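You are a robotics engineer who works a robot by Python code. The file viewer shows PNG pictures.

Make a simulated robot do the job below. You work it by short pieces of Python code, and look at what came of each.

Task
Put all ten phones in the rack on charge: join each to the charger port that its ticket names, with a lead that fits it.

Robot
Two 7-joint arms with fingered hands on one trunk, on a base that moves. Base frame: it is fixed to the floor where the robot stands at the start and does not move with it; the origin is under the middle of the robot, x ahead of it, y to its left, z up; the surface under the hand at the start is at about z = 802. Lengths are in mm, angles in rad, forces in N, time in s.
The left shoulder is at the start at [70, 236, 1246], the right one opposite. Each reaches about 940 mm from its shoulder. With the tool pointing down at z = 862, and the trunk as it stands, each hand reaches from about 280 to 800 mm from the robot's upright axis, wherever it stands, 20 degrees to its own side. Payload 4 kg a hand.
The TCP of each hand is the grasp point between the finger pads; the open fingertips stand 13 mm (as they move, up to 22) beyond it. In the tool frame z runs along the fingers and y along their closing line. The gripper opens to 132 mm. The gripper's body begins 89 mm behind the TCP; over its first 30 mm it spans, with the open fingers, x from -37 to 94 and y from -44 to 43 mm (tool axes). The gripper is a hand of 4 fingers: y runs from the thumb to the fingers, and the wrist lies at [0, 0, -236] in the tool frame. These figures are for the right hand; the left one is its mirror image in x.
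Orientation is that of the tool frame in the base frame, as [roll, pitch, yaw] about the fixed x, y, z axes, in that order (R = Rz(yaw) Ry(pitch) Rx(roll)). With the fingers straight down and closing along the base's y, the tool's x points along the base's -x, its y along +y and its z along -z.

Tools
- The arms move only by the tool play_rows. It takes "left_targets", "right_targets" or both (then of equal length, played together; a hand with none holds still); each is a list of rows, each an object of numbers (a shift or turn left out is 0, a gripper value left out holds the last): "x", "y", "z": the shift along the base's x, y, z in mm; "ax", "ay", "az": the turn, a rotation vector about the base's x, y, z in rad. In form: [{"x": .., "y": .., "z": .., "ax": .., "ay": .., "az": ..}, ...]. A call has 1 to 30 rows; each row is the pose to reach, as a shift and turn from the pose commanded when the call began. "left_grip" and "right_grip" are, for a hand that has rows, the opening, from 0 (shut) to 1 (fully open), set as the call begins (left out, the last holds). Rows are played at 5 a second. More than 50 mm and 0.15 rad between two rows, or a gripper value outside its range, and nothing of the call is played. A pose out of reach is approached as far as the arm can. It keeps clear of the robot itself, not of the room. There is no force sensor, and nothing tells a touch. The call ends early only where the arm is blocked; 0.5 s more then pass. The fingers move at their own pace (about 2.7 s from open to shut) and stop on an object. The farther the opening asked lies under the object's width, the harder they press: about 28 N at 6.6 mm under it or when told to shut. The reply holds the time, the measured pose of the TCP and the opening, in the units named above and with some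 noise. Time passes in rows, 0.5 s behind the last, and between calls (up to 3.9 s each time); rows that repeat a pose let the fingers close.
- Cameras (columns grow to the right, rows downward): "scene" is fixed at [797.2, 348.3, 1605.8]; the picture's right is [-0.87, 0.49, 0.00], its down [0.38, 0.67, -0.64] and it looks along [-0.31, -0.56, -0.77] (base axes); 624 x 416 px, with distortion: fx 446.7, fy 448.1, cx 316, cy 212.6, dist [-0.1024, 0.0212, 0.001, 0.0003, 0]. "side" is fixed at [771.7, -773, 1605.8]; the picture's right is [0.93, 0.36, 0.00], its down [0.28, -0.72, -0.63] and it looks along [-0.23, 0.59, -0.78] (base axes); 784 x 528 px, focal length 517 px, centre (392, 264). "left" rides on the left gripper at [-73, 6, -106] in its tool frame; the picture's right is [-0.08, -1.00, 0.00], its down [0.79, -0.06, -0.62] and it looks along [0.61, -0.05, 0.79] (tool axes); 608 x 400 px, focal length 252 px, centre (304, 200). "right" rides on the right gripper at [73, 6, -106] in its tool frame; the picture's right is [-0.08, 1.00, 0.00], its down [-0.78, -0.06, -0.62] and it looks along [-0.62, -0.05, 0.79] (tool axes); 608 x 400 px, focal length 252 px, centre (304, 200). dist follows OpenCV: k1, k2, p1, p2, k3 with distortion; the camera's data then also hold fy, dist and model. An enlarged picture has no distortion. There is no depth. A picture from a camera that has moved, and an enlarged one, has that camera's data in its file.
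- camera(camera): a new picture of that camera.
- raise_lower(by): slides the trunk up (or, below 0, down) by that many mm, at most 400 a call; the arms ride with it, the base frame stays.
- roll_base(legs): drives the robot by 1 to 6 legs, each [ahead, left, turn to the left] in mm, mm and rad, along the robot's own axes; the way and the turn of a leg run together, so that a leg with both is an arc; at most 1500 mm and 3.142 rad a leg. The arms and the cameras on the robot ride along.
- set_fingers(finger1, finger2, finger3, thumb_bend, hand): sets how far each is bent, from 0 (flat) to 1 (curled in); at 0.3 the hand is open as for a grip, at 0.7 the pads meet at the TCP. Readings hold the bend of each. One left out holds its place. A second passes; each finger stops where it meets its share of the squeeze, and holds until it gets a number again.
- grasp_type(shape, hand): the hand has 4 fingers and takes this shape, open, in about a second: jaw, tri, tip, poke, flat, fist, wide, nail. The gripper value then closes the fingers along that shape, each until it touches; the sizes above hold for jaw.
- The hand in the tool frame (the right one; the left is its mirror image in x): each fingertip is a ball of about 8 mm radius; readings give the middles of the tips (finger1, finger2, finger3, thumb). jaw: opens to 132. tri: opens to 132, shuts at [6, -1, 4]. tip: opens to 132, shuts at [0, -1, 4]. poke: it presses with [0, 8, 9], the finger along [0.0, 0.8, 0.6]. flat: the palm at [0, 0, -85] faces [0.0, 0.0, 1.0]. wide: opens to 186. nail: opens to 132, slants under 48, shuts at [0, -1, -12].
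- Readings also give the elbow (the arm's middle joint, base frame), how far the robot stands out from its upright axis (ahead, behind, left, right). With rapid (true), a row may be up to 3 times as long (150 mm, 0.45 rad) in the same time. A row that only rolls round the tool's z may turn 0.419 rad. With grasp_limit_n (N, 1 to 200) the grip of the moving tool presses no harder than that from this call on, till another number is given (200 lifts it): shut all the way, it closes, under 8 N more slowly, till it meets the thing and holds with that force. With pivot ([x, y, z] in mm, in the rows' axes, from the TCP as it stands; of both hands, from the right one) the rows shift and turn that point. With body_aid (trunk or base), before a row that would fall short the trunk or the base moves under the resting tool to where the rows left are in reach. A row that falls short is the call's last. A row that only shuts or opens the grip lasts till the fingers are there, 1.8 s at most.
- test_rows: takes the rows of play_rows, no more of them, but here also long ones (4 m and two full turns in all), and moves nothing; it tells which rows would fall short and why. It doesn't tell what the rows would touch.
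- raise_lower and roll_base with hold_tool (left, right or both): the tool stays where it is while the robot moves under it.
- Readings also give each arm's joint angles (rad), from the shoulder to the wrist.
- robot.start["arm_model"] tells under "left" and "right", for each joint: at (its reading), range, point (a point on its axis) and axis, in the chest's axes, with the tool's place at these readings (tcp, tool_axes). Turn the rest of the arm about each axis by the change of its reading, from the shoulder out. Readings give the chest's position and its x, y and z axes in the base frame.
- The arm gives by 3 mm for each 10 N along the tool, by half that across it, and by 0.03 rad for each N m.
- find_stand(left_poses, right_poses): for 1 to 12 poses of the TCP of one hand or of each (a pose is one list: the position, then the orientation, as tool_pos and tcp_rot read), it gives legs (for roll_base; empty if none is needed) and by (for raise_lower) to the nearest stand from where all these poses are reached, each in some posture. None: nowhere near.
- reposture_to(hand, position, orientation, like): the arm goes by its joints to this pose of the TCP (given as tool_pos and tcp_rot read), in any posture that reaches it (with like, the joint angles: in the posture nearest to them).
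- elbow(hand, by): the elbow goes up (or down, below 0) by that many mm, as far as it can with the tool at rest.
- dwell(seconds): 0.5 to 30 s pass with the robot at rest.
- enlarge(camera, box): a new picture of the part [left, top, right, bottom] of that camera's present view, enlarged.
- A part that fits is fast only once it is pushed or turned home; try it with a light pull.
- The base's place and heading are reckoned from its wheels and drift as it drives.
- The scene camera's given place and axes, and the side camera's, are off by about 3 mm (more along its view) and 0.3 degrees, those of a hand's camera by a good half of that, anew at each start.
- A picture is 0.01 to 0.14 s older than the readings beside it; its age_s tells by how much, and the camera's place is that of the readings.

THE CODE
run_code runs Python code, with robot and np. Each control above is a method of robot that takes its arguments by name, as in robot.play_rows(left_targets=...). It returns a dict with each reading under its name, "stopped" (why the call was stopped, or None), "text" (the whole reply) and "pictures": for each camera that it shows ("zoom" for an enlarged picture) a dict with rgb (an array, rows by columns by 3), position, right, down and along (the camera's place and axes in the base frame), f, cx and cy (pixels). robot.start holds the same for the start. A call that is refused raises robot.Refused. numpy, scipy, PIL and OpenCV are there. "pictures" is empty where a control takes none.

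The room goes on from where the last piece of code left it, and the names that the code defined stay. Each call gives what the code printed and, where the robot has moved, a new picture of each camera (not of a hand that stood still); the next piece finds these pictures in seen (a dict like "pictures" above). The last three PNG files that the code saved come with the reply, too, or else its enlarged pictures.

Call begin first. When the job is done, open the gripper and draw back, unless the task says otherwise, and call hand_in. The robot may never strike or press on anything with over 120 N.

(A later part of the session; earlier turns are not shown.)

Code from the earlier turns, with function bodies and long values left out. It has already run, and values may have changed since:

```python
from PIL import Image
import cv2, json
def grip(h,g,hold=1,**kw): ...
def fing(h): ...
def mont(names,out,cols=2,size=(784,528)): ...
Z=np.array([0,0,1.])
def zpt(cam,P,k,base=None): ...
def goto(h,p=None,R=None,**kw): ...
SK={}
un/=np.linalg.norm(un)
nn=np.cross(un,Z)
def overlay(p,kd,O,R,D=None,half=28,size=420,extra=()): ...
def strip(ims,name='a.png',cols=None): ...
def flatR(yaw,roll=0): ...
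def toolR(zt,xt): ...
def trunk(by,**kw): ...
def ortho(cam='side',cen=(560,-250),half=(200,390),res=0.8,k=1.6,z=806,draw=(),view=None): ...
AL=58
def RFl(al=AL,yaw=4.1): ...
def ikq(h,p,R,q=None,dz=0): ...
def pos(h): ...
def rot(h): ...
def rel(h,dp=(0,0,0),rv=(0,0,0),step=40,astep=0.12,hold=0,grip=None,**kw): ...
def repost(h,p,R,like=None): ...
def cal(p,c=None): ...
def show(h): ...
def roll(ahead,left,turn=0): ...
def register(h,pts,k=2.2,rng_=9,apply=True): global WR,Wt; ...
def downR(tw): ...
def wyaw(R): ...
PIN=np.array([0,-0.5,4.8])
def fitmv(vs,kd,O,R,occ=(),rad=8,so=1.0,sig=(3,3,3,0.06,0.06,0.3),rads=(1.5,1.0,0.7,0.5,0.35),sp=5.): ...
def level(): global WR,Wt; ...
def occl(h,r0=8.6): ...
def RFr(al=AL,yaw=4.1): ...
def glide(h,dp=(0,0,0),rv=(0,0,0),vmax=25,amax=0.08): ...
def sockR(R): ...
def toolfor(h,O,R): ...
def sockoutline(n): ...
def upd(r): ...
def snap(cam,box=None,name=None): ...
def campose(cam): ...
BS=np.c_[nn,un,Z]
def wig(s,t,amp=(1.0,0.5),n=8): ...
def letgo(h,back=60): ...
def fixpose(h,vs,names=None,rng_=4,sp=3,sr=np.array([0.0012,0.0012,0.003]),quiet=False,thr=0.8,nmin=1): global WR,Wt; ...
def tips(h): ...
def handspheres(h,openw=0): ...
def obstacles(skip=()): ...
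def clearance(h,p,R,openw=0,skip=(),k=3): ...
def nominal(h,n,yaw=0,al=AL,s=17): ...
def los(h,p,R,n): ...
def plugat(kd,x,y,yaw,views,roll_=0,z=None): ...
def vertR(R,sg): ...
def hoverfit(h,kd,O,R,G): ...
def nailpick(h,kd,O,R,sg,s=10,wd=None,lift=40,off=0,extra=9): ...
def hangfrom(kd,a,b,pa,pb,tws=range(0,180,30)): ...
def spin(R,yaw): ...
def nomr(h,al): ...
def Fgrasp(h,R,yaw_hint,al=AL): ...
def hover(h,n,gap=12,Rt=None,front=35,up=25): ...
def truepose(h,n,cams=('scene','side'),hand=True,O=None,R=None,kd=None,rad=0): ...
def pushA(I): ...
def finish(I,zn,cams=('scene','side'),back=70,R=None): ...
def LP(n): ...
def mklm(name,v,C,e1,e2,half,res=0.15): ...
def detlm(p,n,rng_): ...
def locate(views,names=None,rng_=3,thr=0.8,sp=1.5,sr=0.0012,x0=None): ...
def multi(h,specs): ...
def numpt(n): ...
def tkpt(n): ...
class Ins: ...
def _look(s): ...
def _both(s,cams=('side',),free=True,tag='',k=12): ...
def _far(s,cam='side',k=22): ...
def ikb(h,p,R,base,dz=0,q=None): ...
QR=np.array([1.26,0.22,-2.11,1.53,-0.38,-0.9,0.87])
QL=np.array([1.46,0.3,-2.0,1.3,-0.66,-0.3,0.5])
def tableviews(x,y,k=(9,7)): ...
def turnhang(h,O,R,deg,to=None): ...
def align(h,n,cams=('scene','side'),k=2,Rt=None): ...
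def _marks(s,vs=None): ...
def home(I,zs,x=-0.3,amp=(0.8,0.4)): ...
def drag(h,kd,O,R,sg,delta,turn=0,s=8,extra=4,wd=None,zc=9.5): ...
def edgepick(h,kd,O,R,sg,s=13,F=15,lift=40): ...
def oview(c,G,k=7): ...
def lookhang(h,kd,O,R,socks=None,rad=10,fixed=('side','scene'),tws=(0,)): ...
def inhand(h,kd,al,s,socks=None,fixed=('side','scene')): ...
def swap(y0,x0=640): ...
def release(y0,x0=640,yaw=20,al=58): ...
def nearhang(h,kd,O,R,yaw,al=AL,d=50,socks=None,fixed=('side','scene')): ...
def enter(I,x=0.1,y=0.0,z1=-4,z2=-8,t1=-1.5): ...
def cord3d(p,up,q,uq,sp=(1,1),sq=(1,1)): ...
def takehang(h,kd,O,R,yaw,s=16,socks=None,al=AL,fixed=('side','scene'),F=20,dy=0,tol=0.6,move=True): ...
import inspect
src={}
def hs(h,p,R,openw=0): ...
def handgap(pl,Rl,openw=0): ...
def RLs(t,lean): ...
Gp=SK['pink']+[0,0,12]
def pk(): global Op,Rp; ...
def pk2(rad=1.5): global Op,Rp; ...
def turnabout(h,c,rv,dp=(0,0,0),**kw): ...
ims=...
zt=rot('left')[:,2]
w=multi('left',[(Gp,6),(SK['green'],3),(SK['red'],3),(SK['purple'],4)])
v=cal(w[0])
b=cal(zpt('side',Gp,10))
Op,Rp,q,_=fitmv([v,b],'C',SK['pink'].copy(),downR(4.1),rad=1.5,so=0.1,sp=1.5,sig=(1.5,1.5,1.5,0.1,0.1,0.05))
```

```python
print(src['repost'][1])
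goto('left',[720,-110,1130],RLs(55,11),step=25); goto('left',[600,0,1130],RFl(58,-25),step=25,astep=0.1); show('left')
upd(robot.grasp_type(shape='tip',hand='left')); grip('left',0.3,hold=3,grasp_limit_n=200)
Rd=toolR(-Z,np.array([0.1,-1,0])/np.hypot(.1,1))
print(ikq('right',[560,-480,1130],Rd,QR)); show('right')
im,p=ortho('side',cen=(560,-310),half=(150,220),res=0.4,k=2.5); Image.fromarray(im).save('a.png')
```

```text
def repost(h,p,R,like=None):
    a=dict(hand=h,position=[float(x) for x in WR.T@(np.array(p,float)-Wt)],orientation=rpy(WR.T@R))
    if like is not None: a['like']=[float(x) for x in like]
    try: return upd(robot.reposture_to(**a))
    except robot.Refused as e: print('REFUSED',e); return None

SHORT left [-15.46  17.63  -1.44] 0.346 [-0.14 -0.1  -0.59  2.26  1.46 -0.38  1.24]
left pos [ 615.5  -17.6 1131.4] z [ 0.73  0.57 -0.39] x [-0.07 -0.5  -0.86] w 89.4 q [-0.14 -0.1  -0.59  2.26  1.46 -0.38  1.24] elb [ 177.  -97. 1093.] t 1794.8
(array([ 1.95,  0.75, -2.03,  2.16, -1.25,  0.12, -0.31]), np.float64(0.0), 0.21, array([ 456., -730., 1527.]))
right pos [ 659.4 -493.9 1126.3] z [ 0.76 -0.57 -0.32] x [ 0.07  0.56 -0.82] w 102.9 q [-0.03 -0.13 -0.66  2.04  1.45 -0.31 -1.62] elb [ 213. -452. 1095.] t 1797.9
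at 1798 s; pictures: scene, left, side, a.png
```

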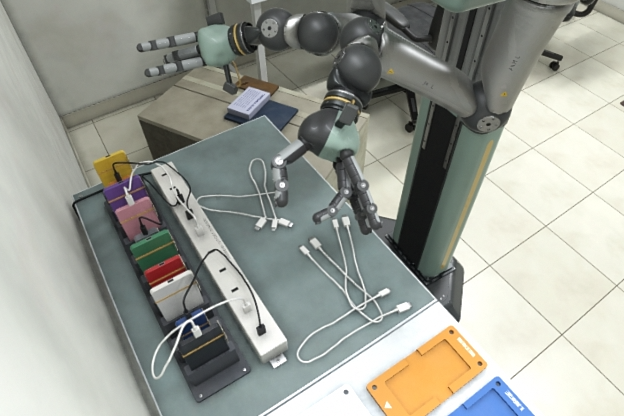

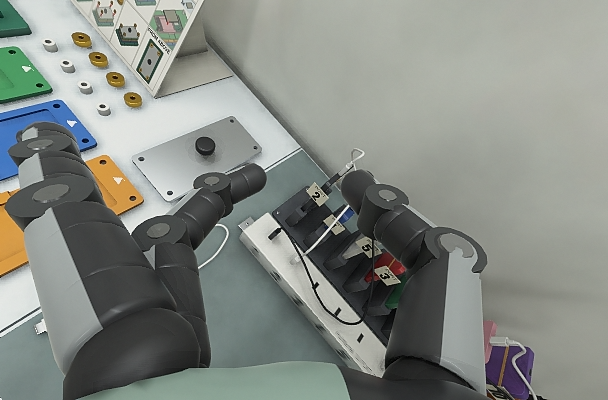

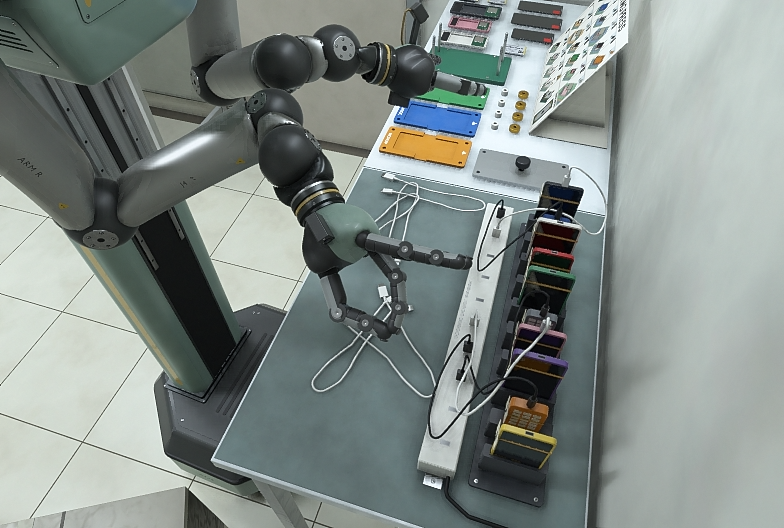

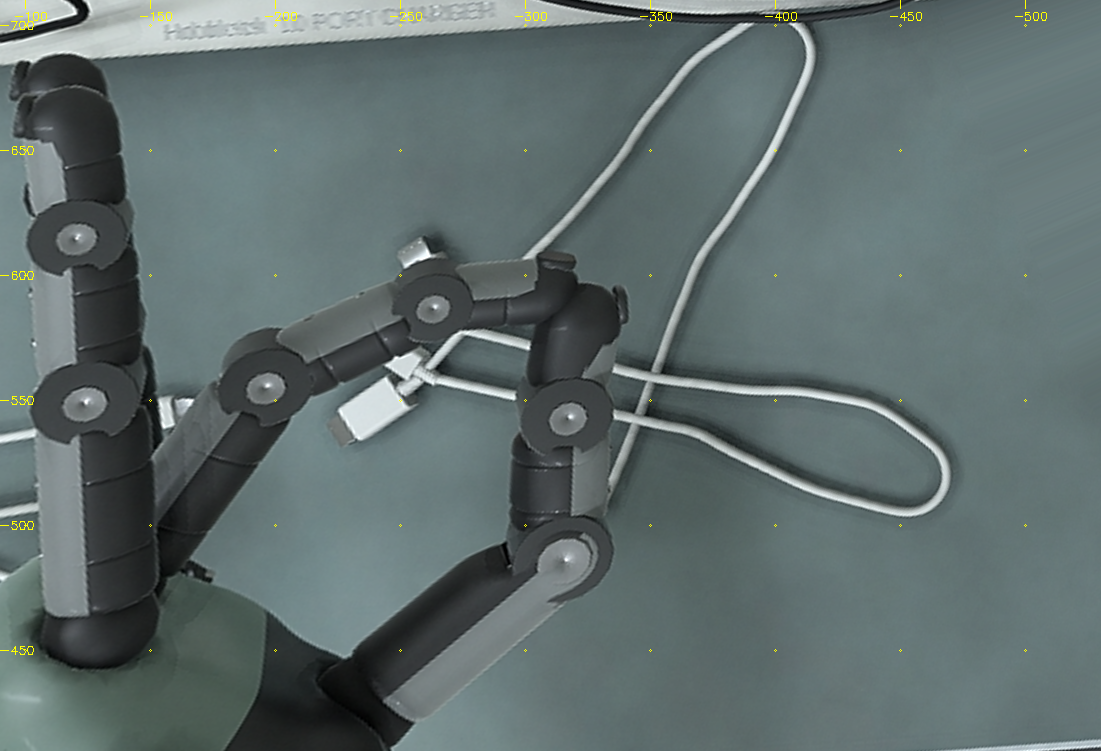

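```python
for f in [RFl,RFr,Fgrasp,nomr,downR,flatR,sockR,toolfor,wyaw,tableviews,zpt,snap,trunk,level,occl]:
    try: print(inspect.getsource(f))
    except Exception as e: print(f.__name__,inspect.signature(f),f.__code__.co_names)
print(RFl(58,-25).round(2),RFr(58,20).round(2),AL)
```

```text
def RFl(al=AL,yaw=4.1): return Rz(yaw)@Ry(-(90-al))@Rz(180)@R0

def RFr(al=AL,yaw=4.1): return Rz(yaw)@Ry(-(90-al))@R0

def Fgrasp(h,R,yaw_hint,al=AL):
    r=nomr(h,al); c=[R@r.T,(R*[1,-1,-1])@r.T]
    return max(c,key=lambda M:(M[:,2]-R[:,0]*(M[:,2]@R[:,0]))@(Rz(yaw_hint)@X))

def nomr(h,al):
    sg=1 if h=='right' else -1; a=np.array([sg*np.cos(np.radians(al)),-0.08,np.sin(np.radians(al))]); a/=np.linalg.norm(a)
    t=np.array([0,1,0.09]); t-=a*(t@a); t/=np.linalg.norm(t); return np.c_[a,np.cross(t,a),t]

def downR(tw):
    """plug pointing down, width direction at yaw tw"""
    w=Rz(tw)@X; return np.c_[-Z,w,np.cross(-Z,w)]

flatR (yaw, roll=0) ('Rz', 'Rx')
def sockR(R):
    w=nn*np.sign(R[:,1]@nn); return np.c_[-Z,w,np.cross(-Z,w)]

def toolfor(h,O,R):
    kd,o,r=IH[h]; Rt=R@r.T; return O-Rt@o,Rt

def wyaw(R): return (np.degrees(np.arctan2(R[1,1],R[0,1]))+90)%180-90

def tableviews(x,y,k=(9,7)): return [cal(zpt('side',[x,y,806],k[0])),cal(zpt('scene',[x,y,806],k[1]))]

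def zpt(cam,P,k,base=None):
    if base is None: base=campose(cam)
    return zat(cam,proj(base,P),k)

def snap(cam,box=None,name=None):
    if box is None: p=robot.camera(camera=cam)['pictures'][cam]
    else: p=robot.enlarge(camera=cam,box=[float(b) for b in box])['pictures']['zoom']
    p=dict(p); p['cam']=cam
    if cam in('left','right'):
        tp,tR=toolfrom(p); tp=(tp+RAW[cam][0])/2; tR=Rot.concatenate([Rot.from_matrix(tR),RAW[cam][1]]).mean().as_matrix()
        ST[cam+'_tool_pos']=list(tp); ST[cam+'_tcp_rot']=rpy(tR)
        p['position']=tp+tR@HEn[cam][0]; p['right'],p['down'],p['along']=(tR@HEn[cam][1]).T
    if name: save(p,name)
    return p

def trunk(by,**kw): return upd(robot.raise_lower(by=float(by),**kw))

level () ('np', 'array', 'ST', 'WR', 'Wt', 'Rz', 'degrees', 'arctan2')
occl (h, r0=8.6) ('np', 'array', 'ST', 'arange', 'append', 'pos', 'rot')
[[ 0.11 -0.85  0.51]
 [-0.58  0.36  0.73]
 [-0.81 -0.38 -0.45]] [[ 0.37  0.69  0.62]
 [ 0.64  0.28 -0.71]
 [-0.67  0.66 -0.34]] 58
at 1798 s; pictures: none, as the robot has not moved
```

```python
R0=np.diag([-1.,1,-1]); print(RFl(58,-25).round(2))
import types,dis
mine=set('P a b c d ims r G O R best O2 R2 q l O0 up t lean s z y M Rl pl w v Gp Op Rp res Gq cpt rv z0 dp zt Rd im p src fn m k f hs pk pk2 t2 tl i dn'.split())
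def gl(code):
    out={i.argval for i in dis.get_instructions(code) if i.opname=='LOAD_GLOBAL'}
    for c_ in code.co_consts:
        if isinstance(c_,types.CodeType): out|=gl(c_)
    return out
allg=set()
for n_,f_ in list(globals().items()):
    fs=[f_] if isinstance(f_,types.FunctionType) else [x for x in vars(f_).values() if isinstance(x,types.FunctionType)] if isinstance(f_,type) and f_.__name__ in('Ins','Arm') else []
    for g_ in fs:
        if g_.__globals__ is globals():
            u_=gl(g_.__code__); allg|=u_
            if u_&mine: print(n_,u_&mine)
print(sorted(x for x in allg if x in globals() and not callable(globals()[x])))
repost('left',[600,30,1130],RFl(58,-25),like=[1.98,1.42,-2.13,2.38,-0.9,-0.32,0.4]); show('left')
repost('right',[640,-520,1130],RFr(58,20),like=QR); show('right')
im,p=ortho('side',cen=(560,-310),half=(150,220),res=0.4,k=2.5); Image.fromarray(im).save('a.png')
```

```text
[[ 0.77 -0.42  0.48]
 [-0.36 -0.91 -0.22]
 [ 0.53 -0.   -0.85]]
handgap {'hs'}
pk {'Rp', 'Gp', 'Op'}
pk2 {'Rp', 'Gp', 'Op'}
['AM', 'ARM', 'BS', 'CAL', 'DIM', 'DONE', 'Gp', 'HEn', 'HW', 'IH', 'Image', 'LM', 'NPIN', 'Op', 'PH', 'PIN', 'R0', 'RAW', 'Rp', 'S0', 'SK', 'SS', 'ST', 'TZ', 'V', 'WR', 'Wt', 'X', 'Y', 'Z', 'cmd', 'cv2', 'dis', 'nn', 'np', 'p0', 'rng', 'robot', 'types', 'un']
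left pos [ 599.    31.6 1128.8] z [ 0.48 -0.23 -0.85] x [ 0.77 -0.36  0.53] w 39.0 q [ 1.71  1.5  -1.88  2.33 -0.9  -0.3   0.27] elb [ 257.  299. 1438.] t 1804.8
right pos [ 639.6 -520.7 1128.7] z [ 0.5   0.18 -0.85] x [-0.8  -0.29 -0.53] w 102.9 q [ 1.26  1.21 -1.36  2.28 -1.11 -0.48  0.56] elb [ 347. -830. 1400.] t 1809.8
at 1810 s; pictures: scene, right, left, side, a.png
```

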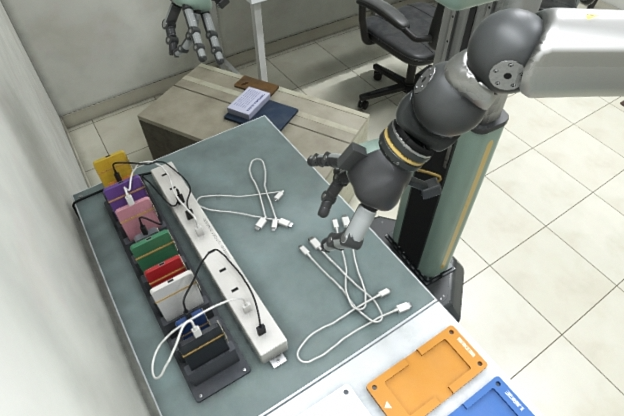

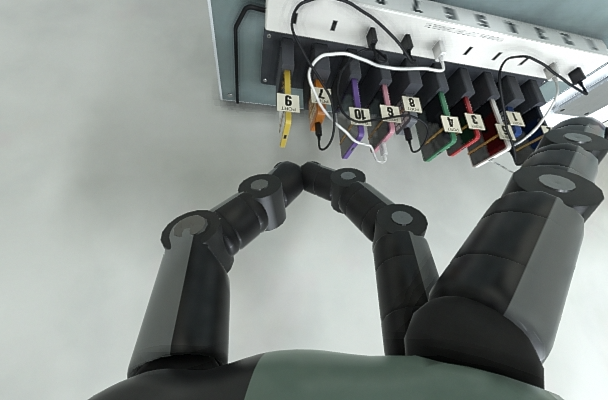

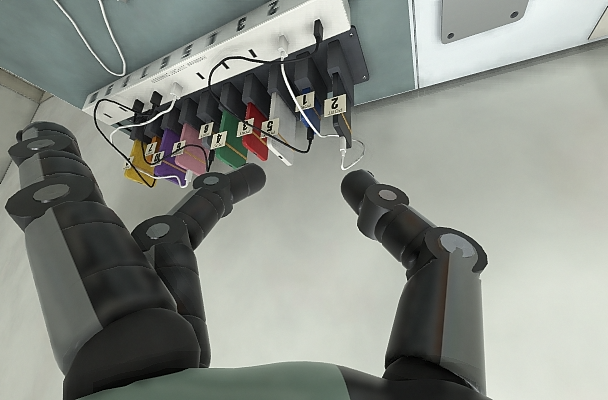

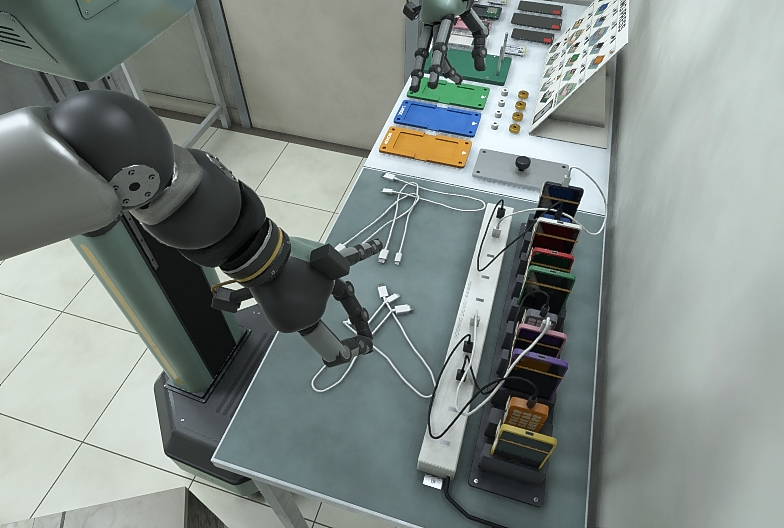

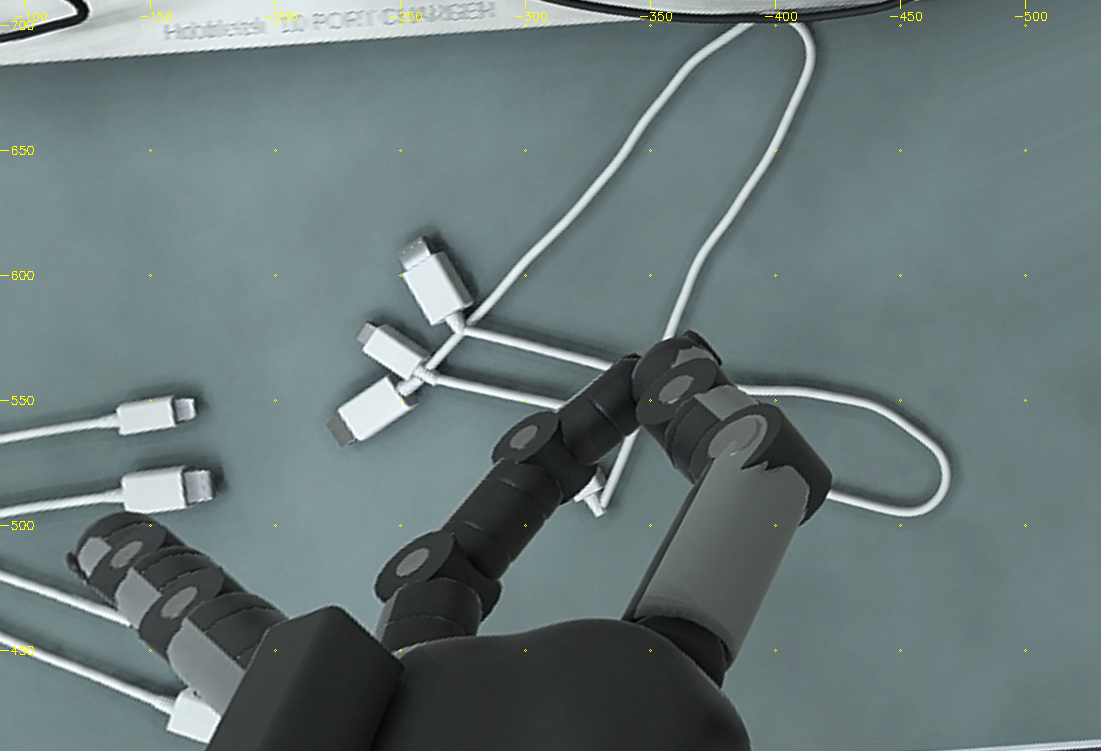

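```python
roll(4,-100); vs=register('right',[SK[10],SK[9],SK['yellow'],SK['purple'],SK[5]],k=4)
goto('right',[560,-620,1130],toolR(-Z,np.array([-1,-0.3,0])),step=30); show('right')
tv=tableviews(580,-255)
OA,RA=plugat('A',606,-259,30,tv); OC,RC=plugat('C',576,-240,52,tv)
strip([overlay(x,'A',OA,RA,half=45,size=450) for x in tv]+[overlay(x,'C',OC,RC,half=45,size=450) for x in tv],cols=2)
print([j['range'] for j in robot.start['arm_model']['right']['joints']] if 'joints' in robot.start['arm_model']['right'] else robot.start['arm_model']['right'])
```

```text
STOPPED: stopped in leg 1: the robot was blocked (the scanner: something stands in the base's way); the commanded pose is now the measured one
base [135.6, -350.9, -0.002]
register [-0.86  1.08 -0.17] [-0.9 -0.8 -0.8] 0.06 [9, 9, 'purple', 'yellow', 'purple', 'yellow', 4, 5]
right pos [ 559.5 -619.9 1129.5] z [-0. -0. -1.] x [-0.96 -0.28  0.  ] w 102.9 q [ 1.78  1.01 -1.81  2.17 -1.45  0.05  0.86] elb [ 410. -863. 1473.] t 1815.6
A [ 605.45 -259.21  806.04] yaw 31.5 [(139, 0.76), (124, 0.57)]
C [ 575.02 -239.91  805.17] yaw 55.9 [(109, 0.68), (93, 0.83)]
{'at': [-0.06877, 2.21098, 0.2878, 2.04622, -1.40604, 0.6463, 0.64944], 'range': [[-1.15192, 2.96706], [-0.40143, 2.56563], [-2.56563, 2.56563], [0.03491, 2.51327], [-1.46608, 1.46608], [-2.00713, 2.00713], [-3.00197, 3.00197]], 'point': [[66.1, -160.4, 0.7], [66.1, -233.7, 0.8], [70.2, -317.2, 63.1], [110.2, -506.6, 213.4], [362.3, -381.5, 196.7], [391.2, -419.3, 134.3], [391.5, -419.4, 79.3]], 'axis': [[0.0, -1.0, 0.0015], [-0.9978, 0.0001, 0.0656], [0.0392, -0.8012, 0.5972], [-0.2328, 0.5739, 0.7852], [0.4796, -0.6346, 0.606], [0.7964, 0.6048, 0.003], [0.0053, -0.002, -1.0]], 'slides': [False, False, False, False, False, False, False], 'tcp': [392.4, -419.8, -102.0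], 'tool_axes': [[-1.0, 0.0, -0.0053], [0.0, 1.0, -0.002], [0.0053, -0.002, -1.0]]}
at 1816 s; pictures: scene, right, left, side, a.png
```

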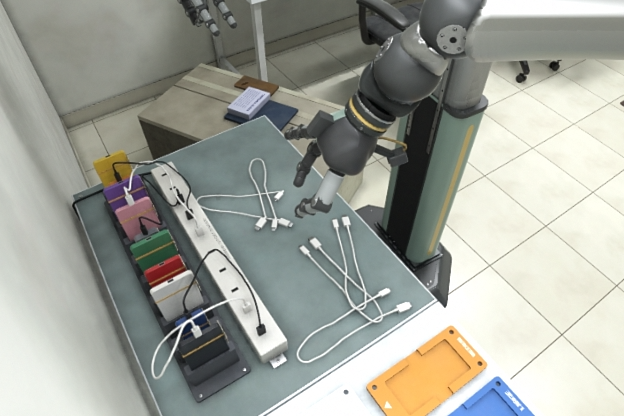

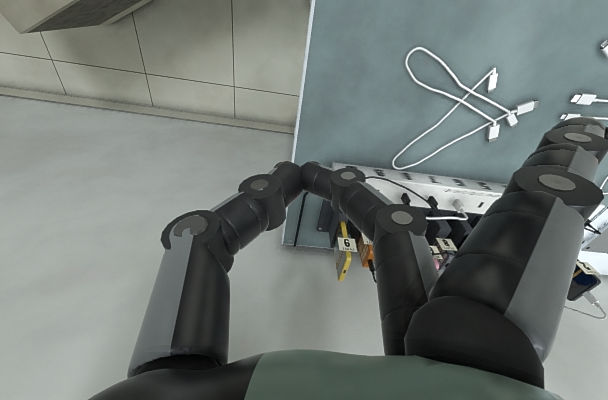

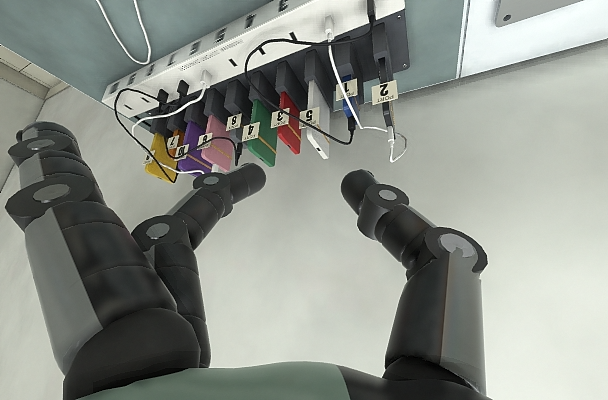

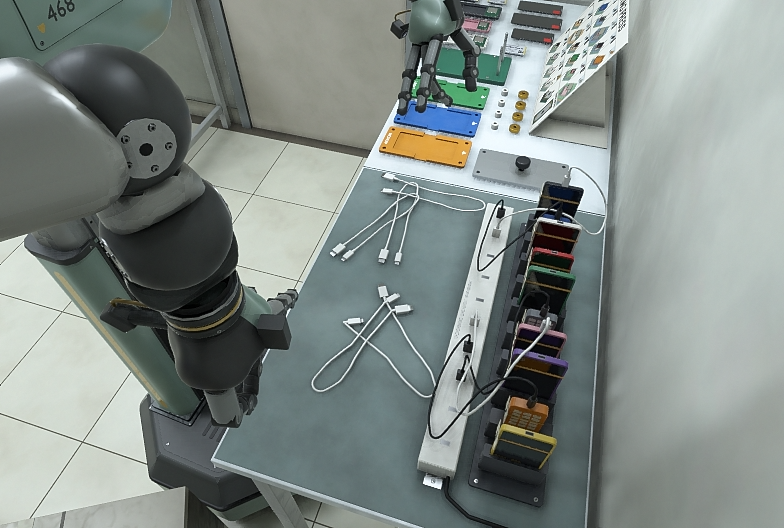

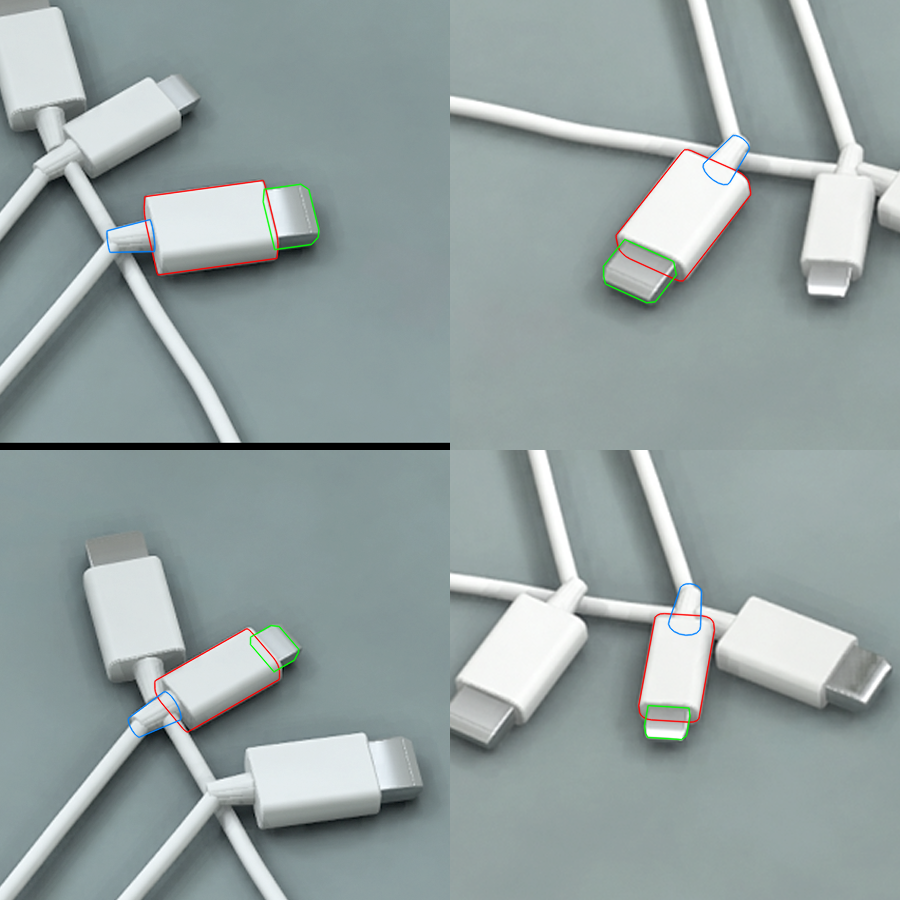

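```python
goto('left',[600,60,1150],RFl(58,-25),step=30)
goto('right',[590,-330,960],vertR(RA,-1),step=30); show('right')
out=drag('right','A',OA,RA,-1,delta=np.array([28,22,0.]),turn=35,s=7,extra=4,zc=9.5); print(out); show('right')
```

```text
right pos [ 591.1 -327.4  959.7] z [-0.  0. -1.] x [-0.85 -0.52 -0.  ] w 102.9 q [ 1.48  0.08 -2.    1.54 -1.13 -0.09  0.92] elb [ 546. -583. 1396.] t 1820.0
 hover fit [ 606.57 -259.58  806.04] moved [ 1.1 -0.4  0. ] yaw 32.4 [(137, 0.75)]
 down err [ 0.22 -0.07  1.15]
 width 13.7
(array([ 631.35, -234.87,  806.04]), array([[ 0.38, -0.92,  0.02],
       [ 0.92,  0.38,  0.02],
       [-0.03,  0.01,  1.  ]]))
right pos [ 629.9 -242.2  859.7] z [-0. -0. -1.] x [-0.39 -0.92  0.  ] w 23.7 q [ 0.69 -0.23 -0.77  0.74 -1.1  -1.21 -0.92] elb [ 430. -486. 1197.] t 1841.3
at 1841 s; pictures: scene, right, left, side, a.png
```

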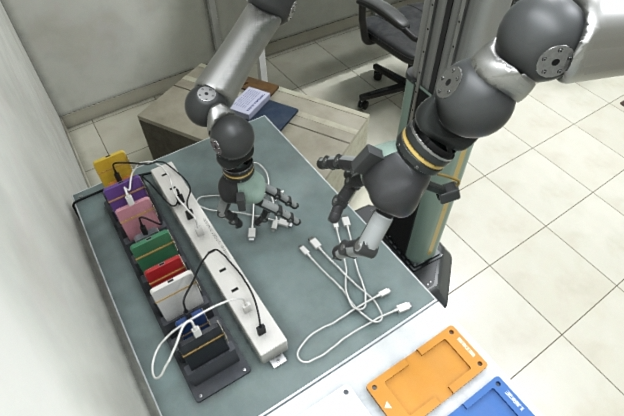

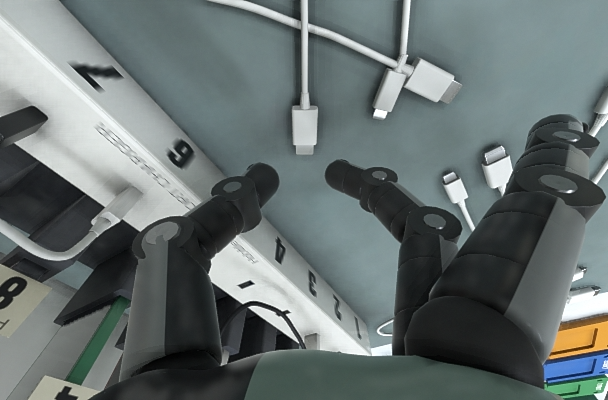

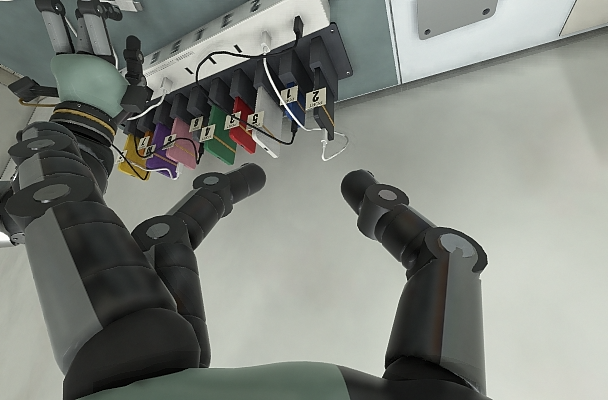

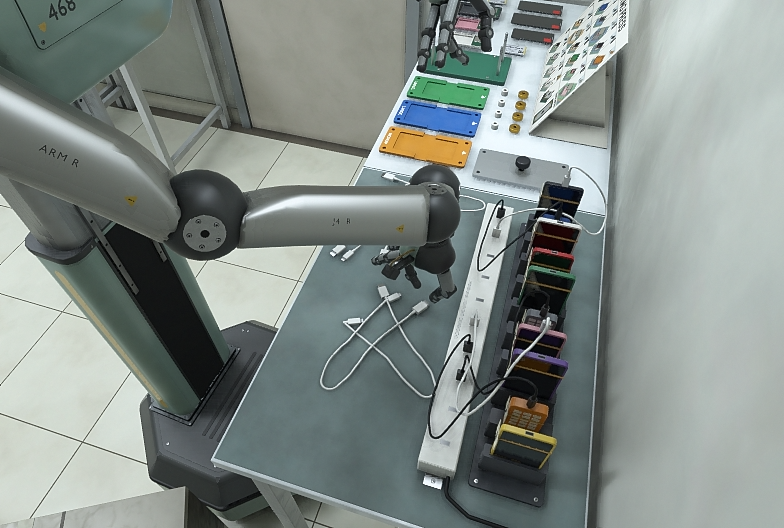

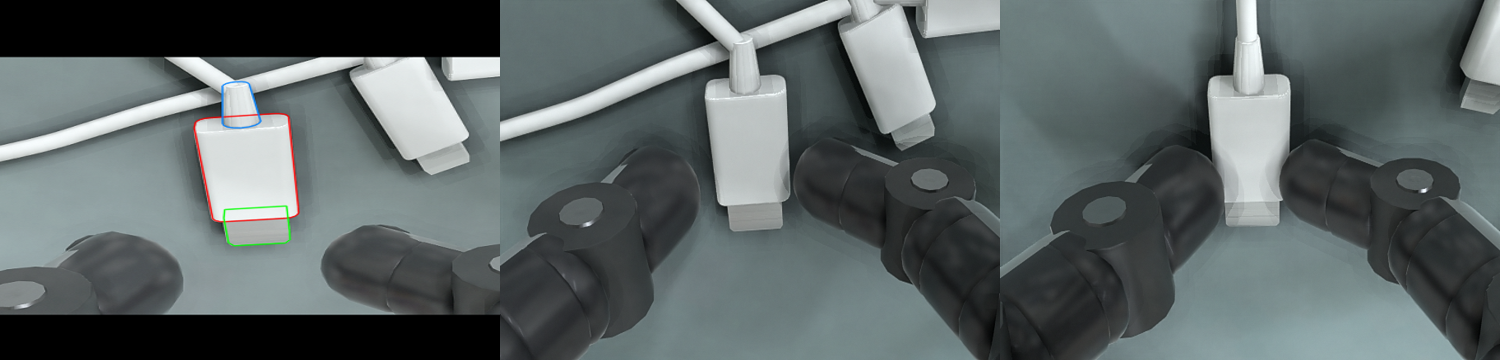

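```python
OA,RA=out; RA=flatR(67.4)
out=nailpick('right','A',OA,RA,-1,s=12); fing('right'); show('right')
```

```text
hover fit [ 631.33 -238.86  806.04] moved [-0. -4.  0.] yaw 62.7 [(127, 0.58)]
 down err [ 0.14  0.05 -1.25]
 width 12.8
 width 12.8
right nail w 12.8 bend [0.12, 0.72, 0.22, 0.55] tips [[23.1, 92.3, -3.6], [0.1, 13.2, -11.4], [-23.4, 83.3, 2.0], [0.5, -17.3, -13.1]] t 1856.0
right pos [ 626.6 -246.7  838.7] z [ 0. -0. -1.] x [-0.46 -0.89  0.  ] w 12.8 q [ 0.67 -0.22 -0.81  0.73 -1.02 -1.17 -0.91] elb [ 425. -492. 1192.] t 1856.0
at 1856 s; pictures: scene, right, side, a.png
```

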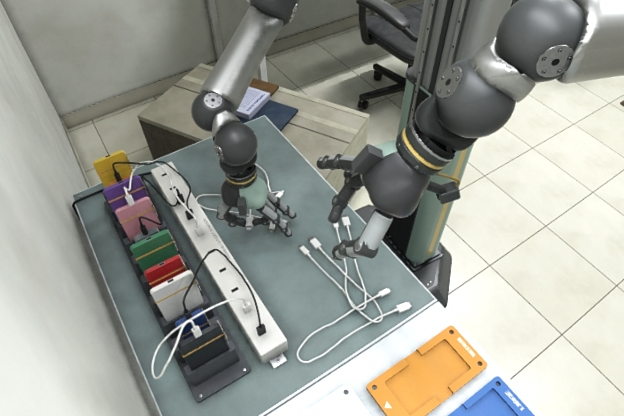

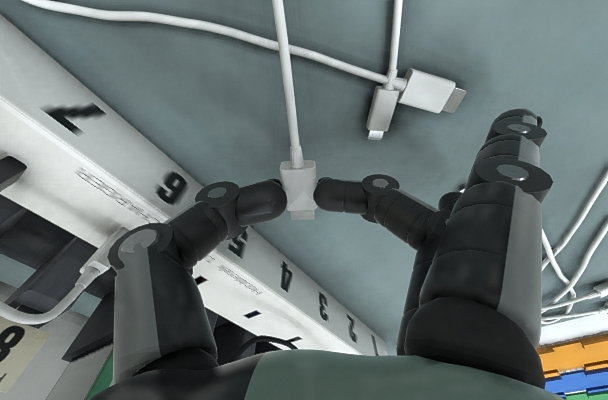

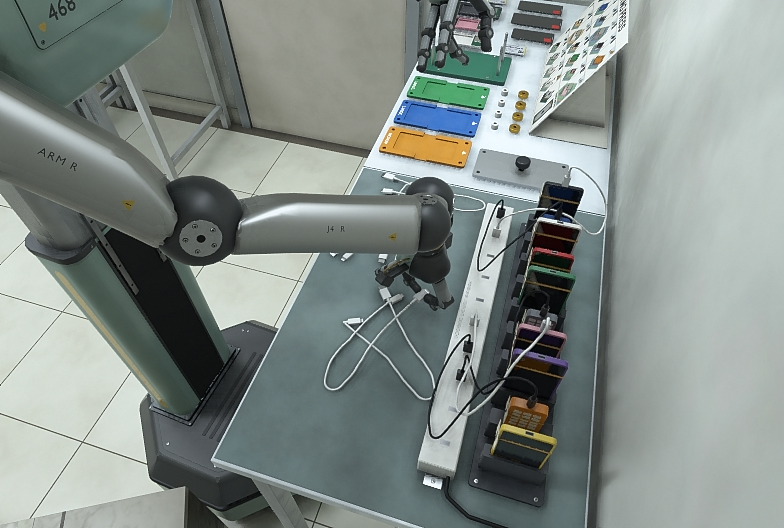

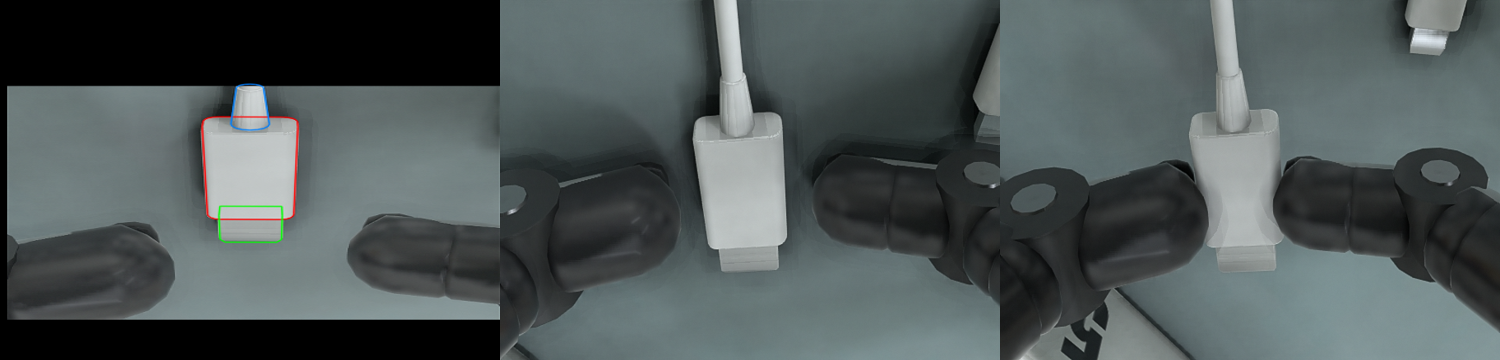

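```python
glide('right',np.array([605,-330,1000])-pos('right'),vmax=22); fing('right')
glide('right',np.array([590,-400,1130])-pos('right'),vmax=22); fing('right'); show('right')
mont([zpt('scene',[570,-330,830],3),zpt('side',[570,-330,830],3)],'a.png')
```

```text
right nail w 12.7 bend [0.12, 0.72, 0.22, 0.55] tips [[23.1, 92.3, -3.6], [0.1, 13.2, -11.4], [-22.5, 82.1, 2.0], [0.5, -17.3, -13.1]] t 1860.6
right nail w 12.7 bend [0.12, 0.72, 0.22, 0.55] tips [[23.1, 92.3, -3.6], [0.1, 13.2, -11.4], [-22.5, 82.1, 2.0], [0.5, -17.3, -13.1]] t 1864.5
right pos [ 589.6 -400.7 1128.3] z [-0.  0. -1.] x [-0.46 -0.89 -0.  ] w 12.7 q [ 1.88  0.32 -1.95  1.93 -1.21  0.18  0.48] elb [ 527. -670. 1534.] t 1864.5
at 1865 s; pictures: scene, right, side, a.png
```

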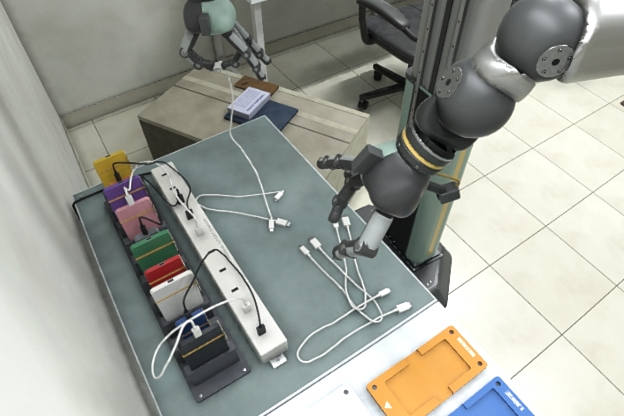

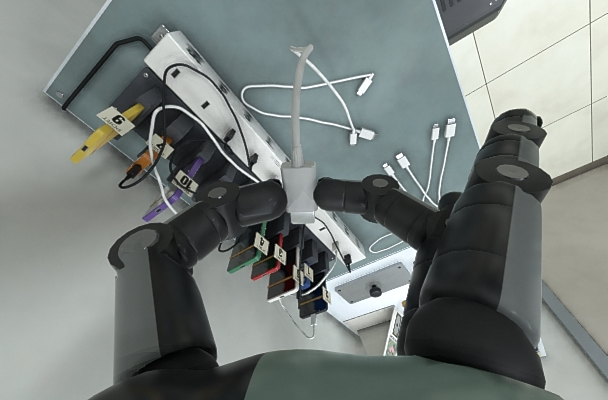

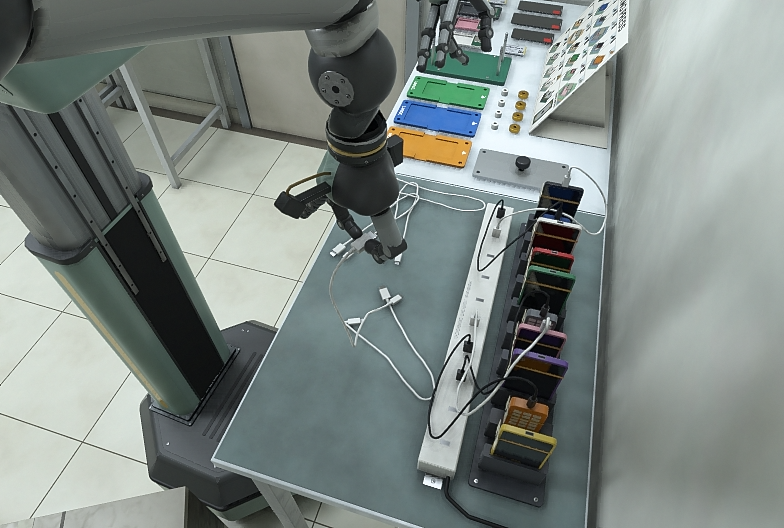

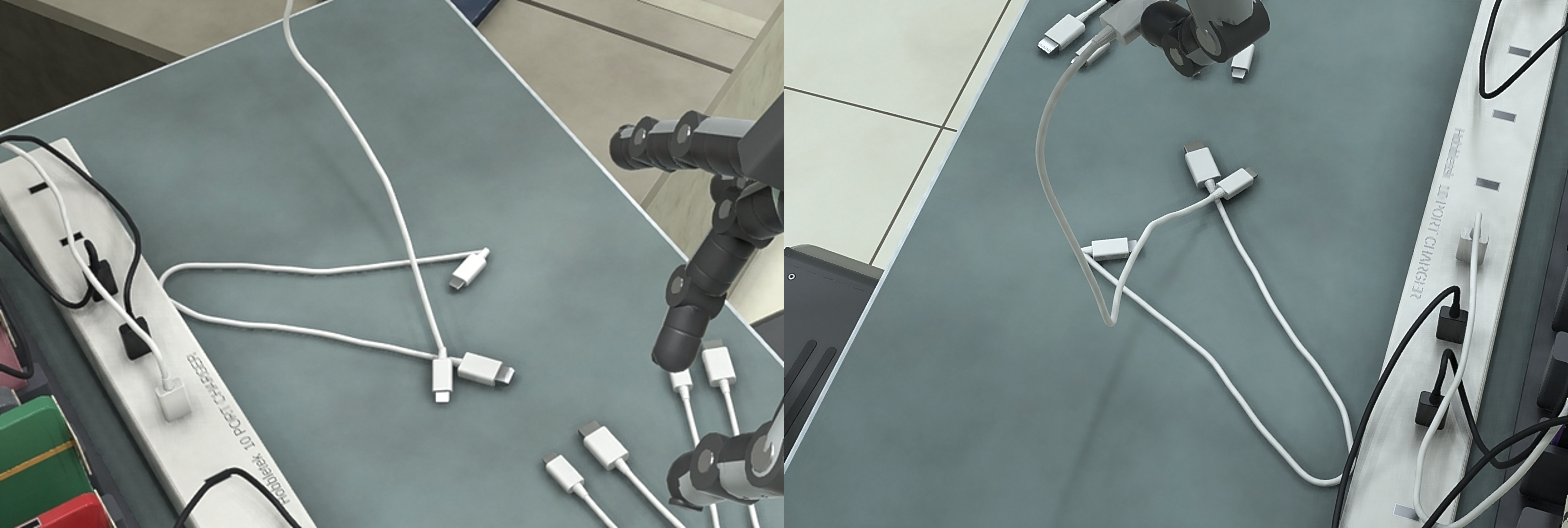

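```python
glide('right',np.array([590,-300,1235])-pos('right'),vmax=22)
glide('right',np.array([600,-310,1330])-pos('right'),vmax=18); fing('right')
glide('right',np.array([625,-400,1335])-pos('right'),vmax=15); upd(robot.dwell(seconds=3)); show('right')
HP=np.array([615,-430,905.]); a=cal(zpt('side',HP,3.5)); b=cal(zpt('scene',HP,3.5)); mont([a,b],'a.png')
```

```text
right nail w 12.7 bend [0.12, 0.72, 0.22, 0.55] tips [[23.1, 92.3, -3.6], [0.1, 13.2, -11.4], [-22.5, 82.1, 2.0], [0.5, -17.3, -13.1]] t 1870.0
right pos [ 625.5 -397.5 1336.1] z [-0.  0. -1.] x [-0.46 -0.89  0.  ] w 10.7 q [ 2.39  0.25 -2.04  1.74 -1.2   0.74  0.34] elb [ 446. -644. 1681.] t 1875.2
at 1875 s; pictures: scene, right, side, a.png
```

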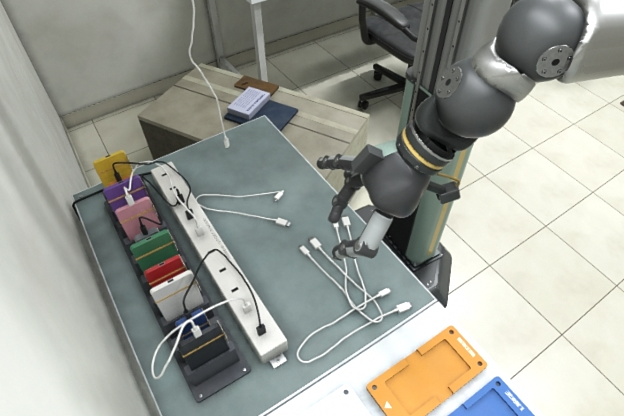

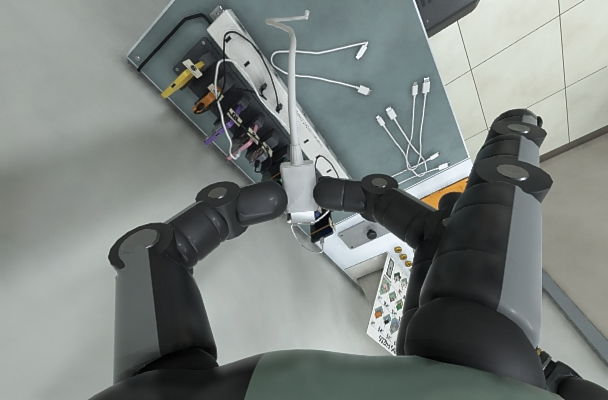

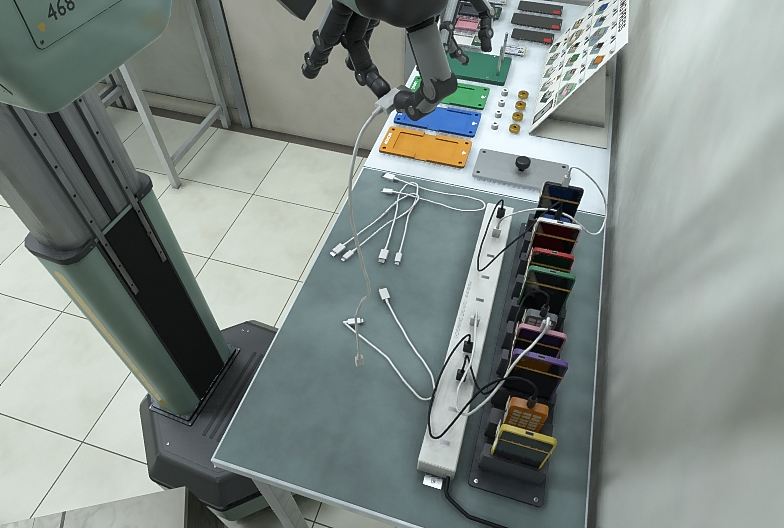

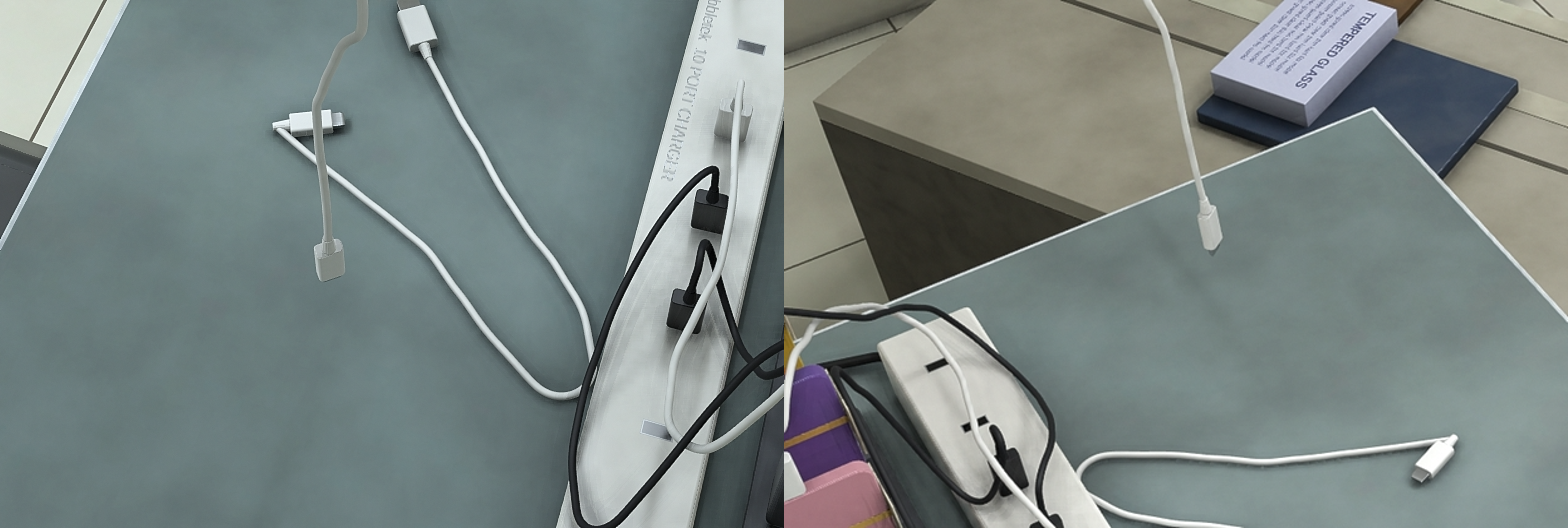

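```python
fing('right')
O,R,ims=hangfrom('C',a,b,(329,261),(426,228)); print(O,wyaw(R),R[:,0]); strip(ims+[cv2.resize(snap('right',[244,130,364,250])['rgb'],ims[0].shape[1::-1])])
```

```text
right nail w 10.7 bend [0.12, 0.72, 0.22, 0.55] tips [[23.1, 92.3, -3.6], [-0.2, 12.9, -10.0], [-22.5, 82.1, 2.0], [0.5, -17.3, -13.1]] t 1875.2
fit [ 591.29 -442.51  901.43] axis [-0.01  0.02 -1.  ] wyaw 36.9 [(71, 0.68), (93, 0.85)] offs [0.1]
[ 591.29 -442.51  901.43] 36.918994728568265 [-0.01  0.02 -1.  ]
at 1875 s; pictures: a.png
```

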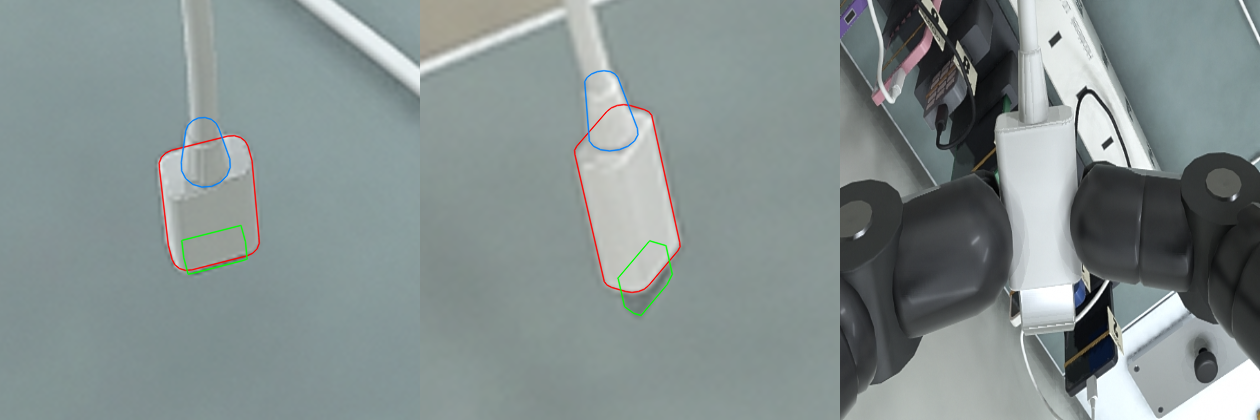

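```python
for yaw in (37,-143):
  for dy in (0,80,160):
    for dx in (0,40):
      Rg=Fgrasp('left',R,yaw,58); G=O-16*R[:,0]+[dx,dy,0]; w=R[:,1]*np.sign(R[:,1]@Rg[:,2])
      o1=ikq('left',G-Rg@PIN,Rg,QL); o2=ikq('left',G-70*w-Rg@PIN,Rg,QL)
      print(yaw,dx,dy,np.round(o1[0],2),o1[1:],o2[1:3])
```

```text
37 0 0 [ 1.17 -0.4  -2.02  1.08 -1.47 -0.68  2.29] (np.float64(13.1), 0.0, array([ 478., -269., 1310.])) (np.float64(121.6), 0.0)
37 40 0 [ 0.62 -0.15 -1.19  1.19 -0.8  -1.63  0.96] (np.float64(0.0), 0.25, array([ 407., -188., 1173.])) (np.float64(0.0), 0.22)
37 0 80 [ 1.32 -0.26 -2.17  1.43 -1.41 -0.59  2.48] (np.float64(0.0), 0.05, array([ 514., -222., 1344.])) (np.float64(20.3), 0.0)
37 40 80 [ 1.29 -0.21 -2.09  1.31 -1.38 -0.63  2.29] (np.float64(0.0), 0.09, array([ 516., -206., 1335.])) (np.float64(0.0), 0.01)
37 0 160 [ 1.36 -0.06 -2.21  1.66 -1.39 -0.68  2.51] (np.float64(0.0), 0.08, array([ 533., -153., 1353.])) (np.float64(0.0), 0.01)
37 40 160 [ 1.33  0.   -2.12  1.55 -1.35 -0.71  2.32] (np.float64(0.0), 0.11, array([ 533., -133., 1344.])) (np.float64(0.0), 0.05)
-143 0 0 [ 1.29 -0.32 -2.31  0.55 -1.02  0.92 -1.45] (np.float64(0.0), 0.08, array([ 502., -239., 1331.])) (np.float64(53.7), 0.0)
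-143 40 0 [ 1.28 -0.38 -2.57  0.42 -0.59  1.21 -1.11] (np.float64(58.0), 0.0, array([ 494., -252., 1326.])) (np.float64(179.4), 0.0)
-143 0 80 [ 1.29 -0.05 -2.03  0.78 -1.2   0.64 -1.64] (np.float64(0.0), 0.26, array([ 527., -153., 1332.])) (np.float64(0.0), 0.09)
-143 40 80 [ 1.3  -0.23 -2.42  0.51 -1.01  1.05 -1.57] (np.float64(0.0), 0.15, array([ 515., -206., 1331.])) (np.float64(118.5), 0.0)
-143 0 160 [ 1.31  0.16 -2.    0.97 -1.21  0.58 -1.69] (np.float64(0.0), 0.26, array([ 531.,  -79., 1339.])) (np.float64(0.0), 0.21)
-143 40 160 [ 1.3  -0.03 -2.2   0.6  -1.23  0.84 -1.85] (np.float64(0.0), 0.23, array([ 528., -144., 1333.])) (np.float64(91.8), 0.0)
at 1875 s; pictures: none, as the robot has not moved
```

```python
dp=np.array([48,90,0.]); glide('right',dp,vmax=12); upd(robot.dwell(seconds=3)); fing('right')
O,R,ims=lookhang(None,'C',O+dp,R,rad=10,tws=(-20,0,20)); yw=wyaw(R); print(O,yw)
Rg=Fgrasp('left',R,yw,58); G=O-16*R[:,0]; w=R[:,1]*np.sign(R[:,1]@Rg[:,2])
r=goto('left',[540,-200,1060],RFl(58,10),step=30); show('left')
out=nearhang('left','C',O,R,yw,al=58,d=40,socks=SK[9],fixed=('side',))
if out: O,R,ims=out; strip(ims)
```

```text
right nail w 11.4 bend [0.12, 0.73, 0.22, 0.55] tips [[23.1, 92.3, -3.6], [-0.6, 12.3, -10.8], [-22.5, 82.1, 2.0], [0.5, -17.3, -13.1]] t 1881.4
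fit [ 638.46 -361.6   902.83] axis [-0.01 -0.01 -1.  ] wyaw 36.9 [(79, 0.84), (87, 0.75)] offs [0.1]
[ 638.46 -361.6   902.83] 36.85523170372744
left pos [ 539.2 -200.3 1060.8] z [ 0.52  0.1  -0.85] x [0.83 0.15 0.53] w 39.3 q [ 1.76  0.18 -2.27  2.41 -1.42 -0.74  2.49] elb [ 545.  -83. 1490.] t 1883.9
left pos [ 607.6 -387.7  924.4] z [ 0.47  0.23 -0.85] x [0.69 0.51 0.51] w 39.3 q [ 1.36 -0.3  -2.2   1.39 -1.34 -0.54  2.45] elb [ 516. -241. 1356.] t 1889.2
fit [ 638.73 -361.84  902.65] axis [-0.01 -0.02 -1.  ] wyaw 46.4 [(104, 0.86), (77, 0.56)] offs [0.9]
at 1890 s; pictures: scene, right, left, side, a.png
```

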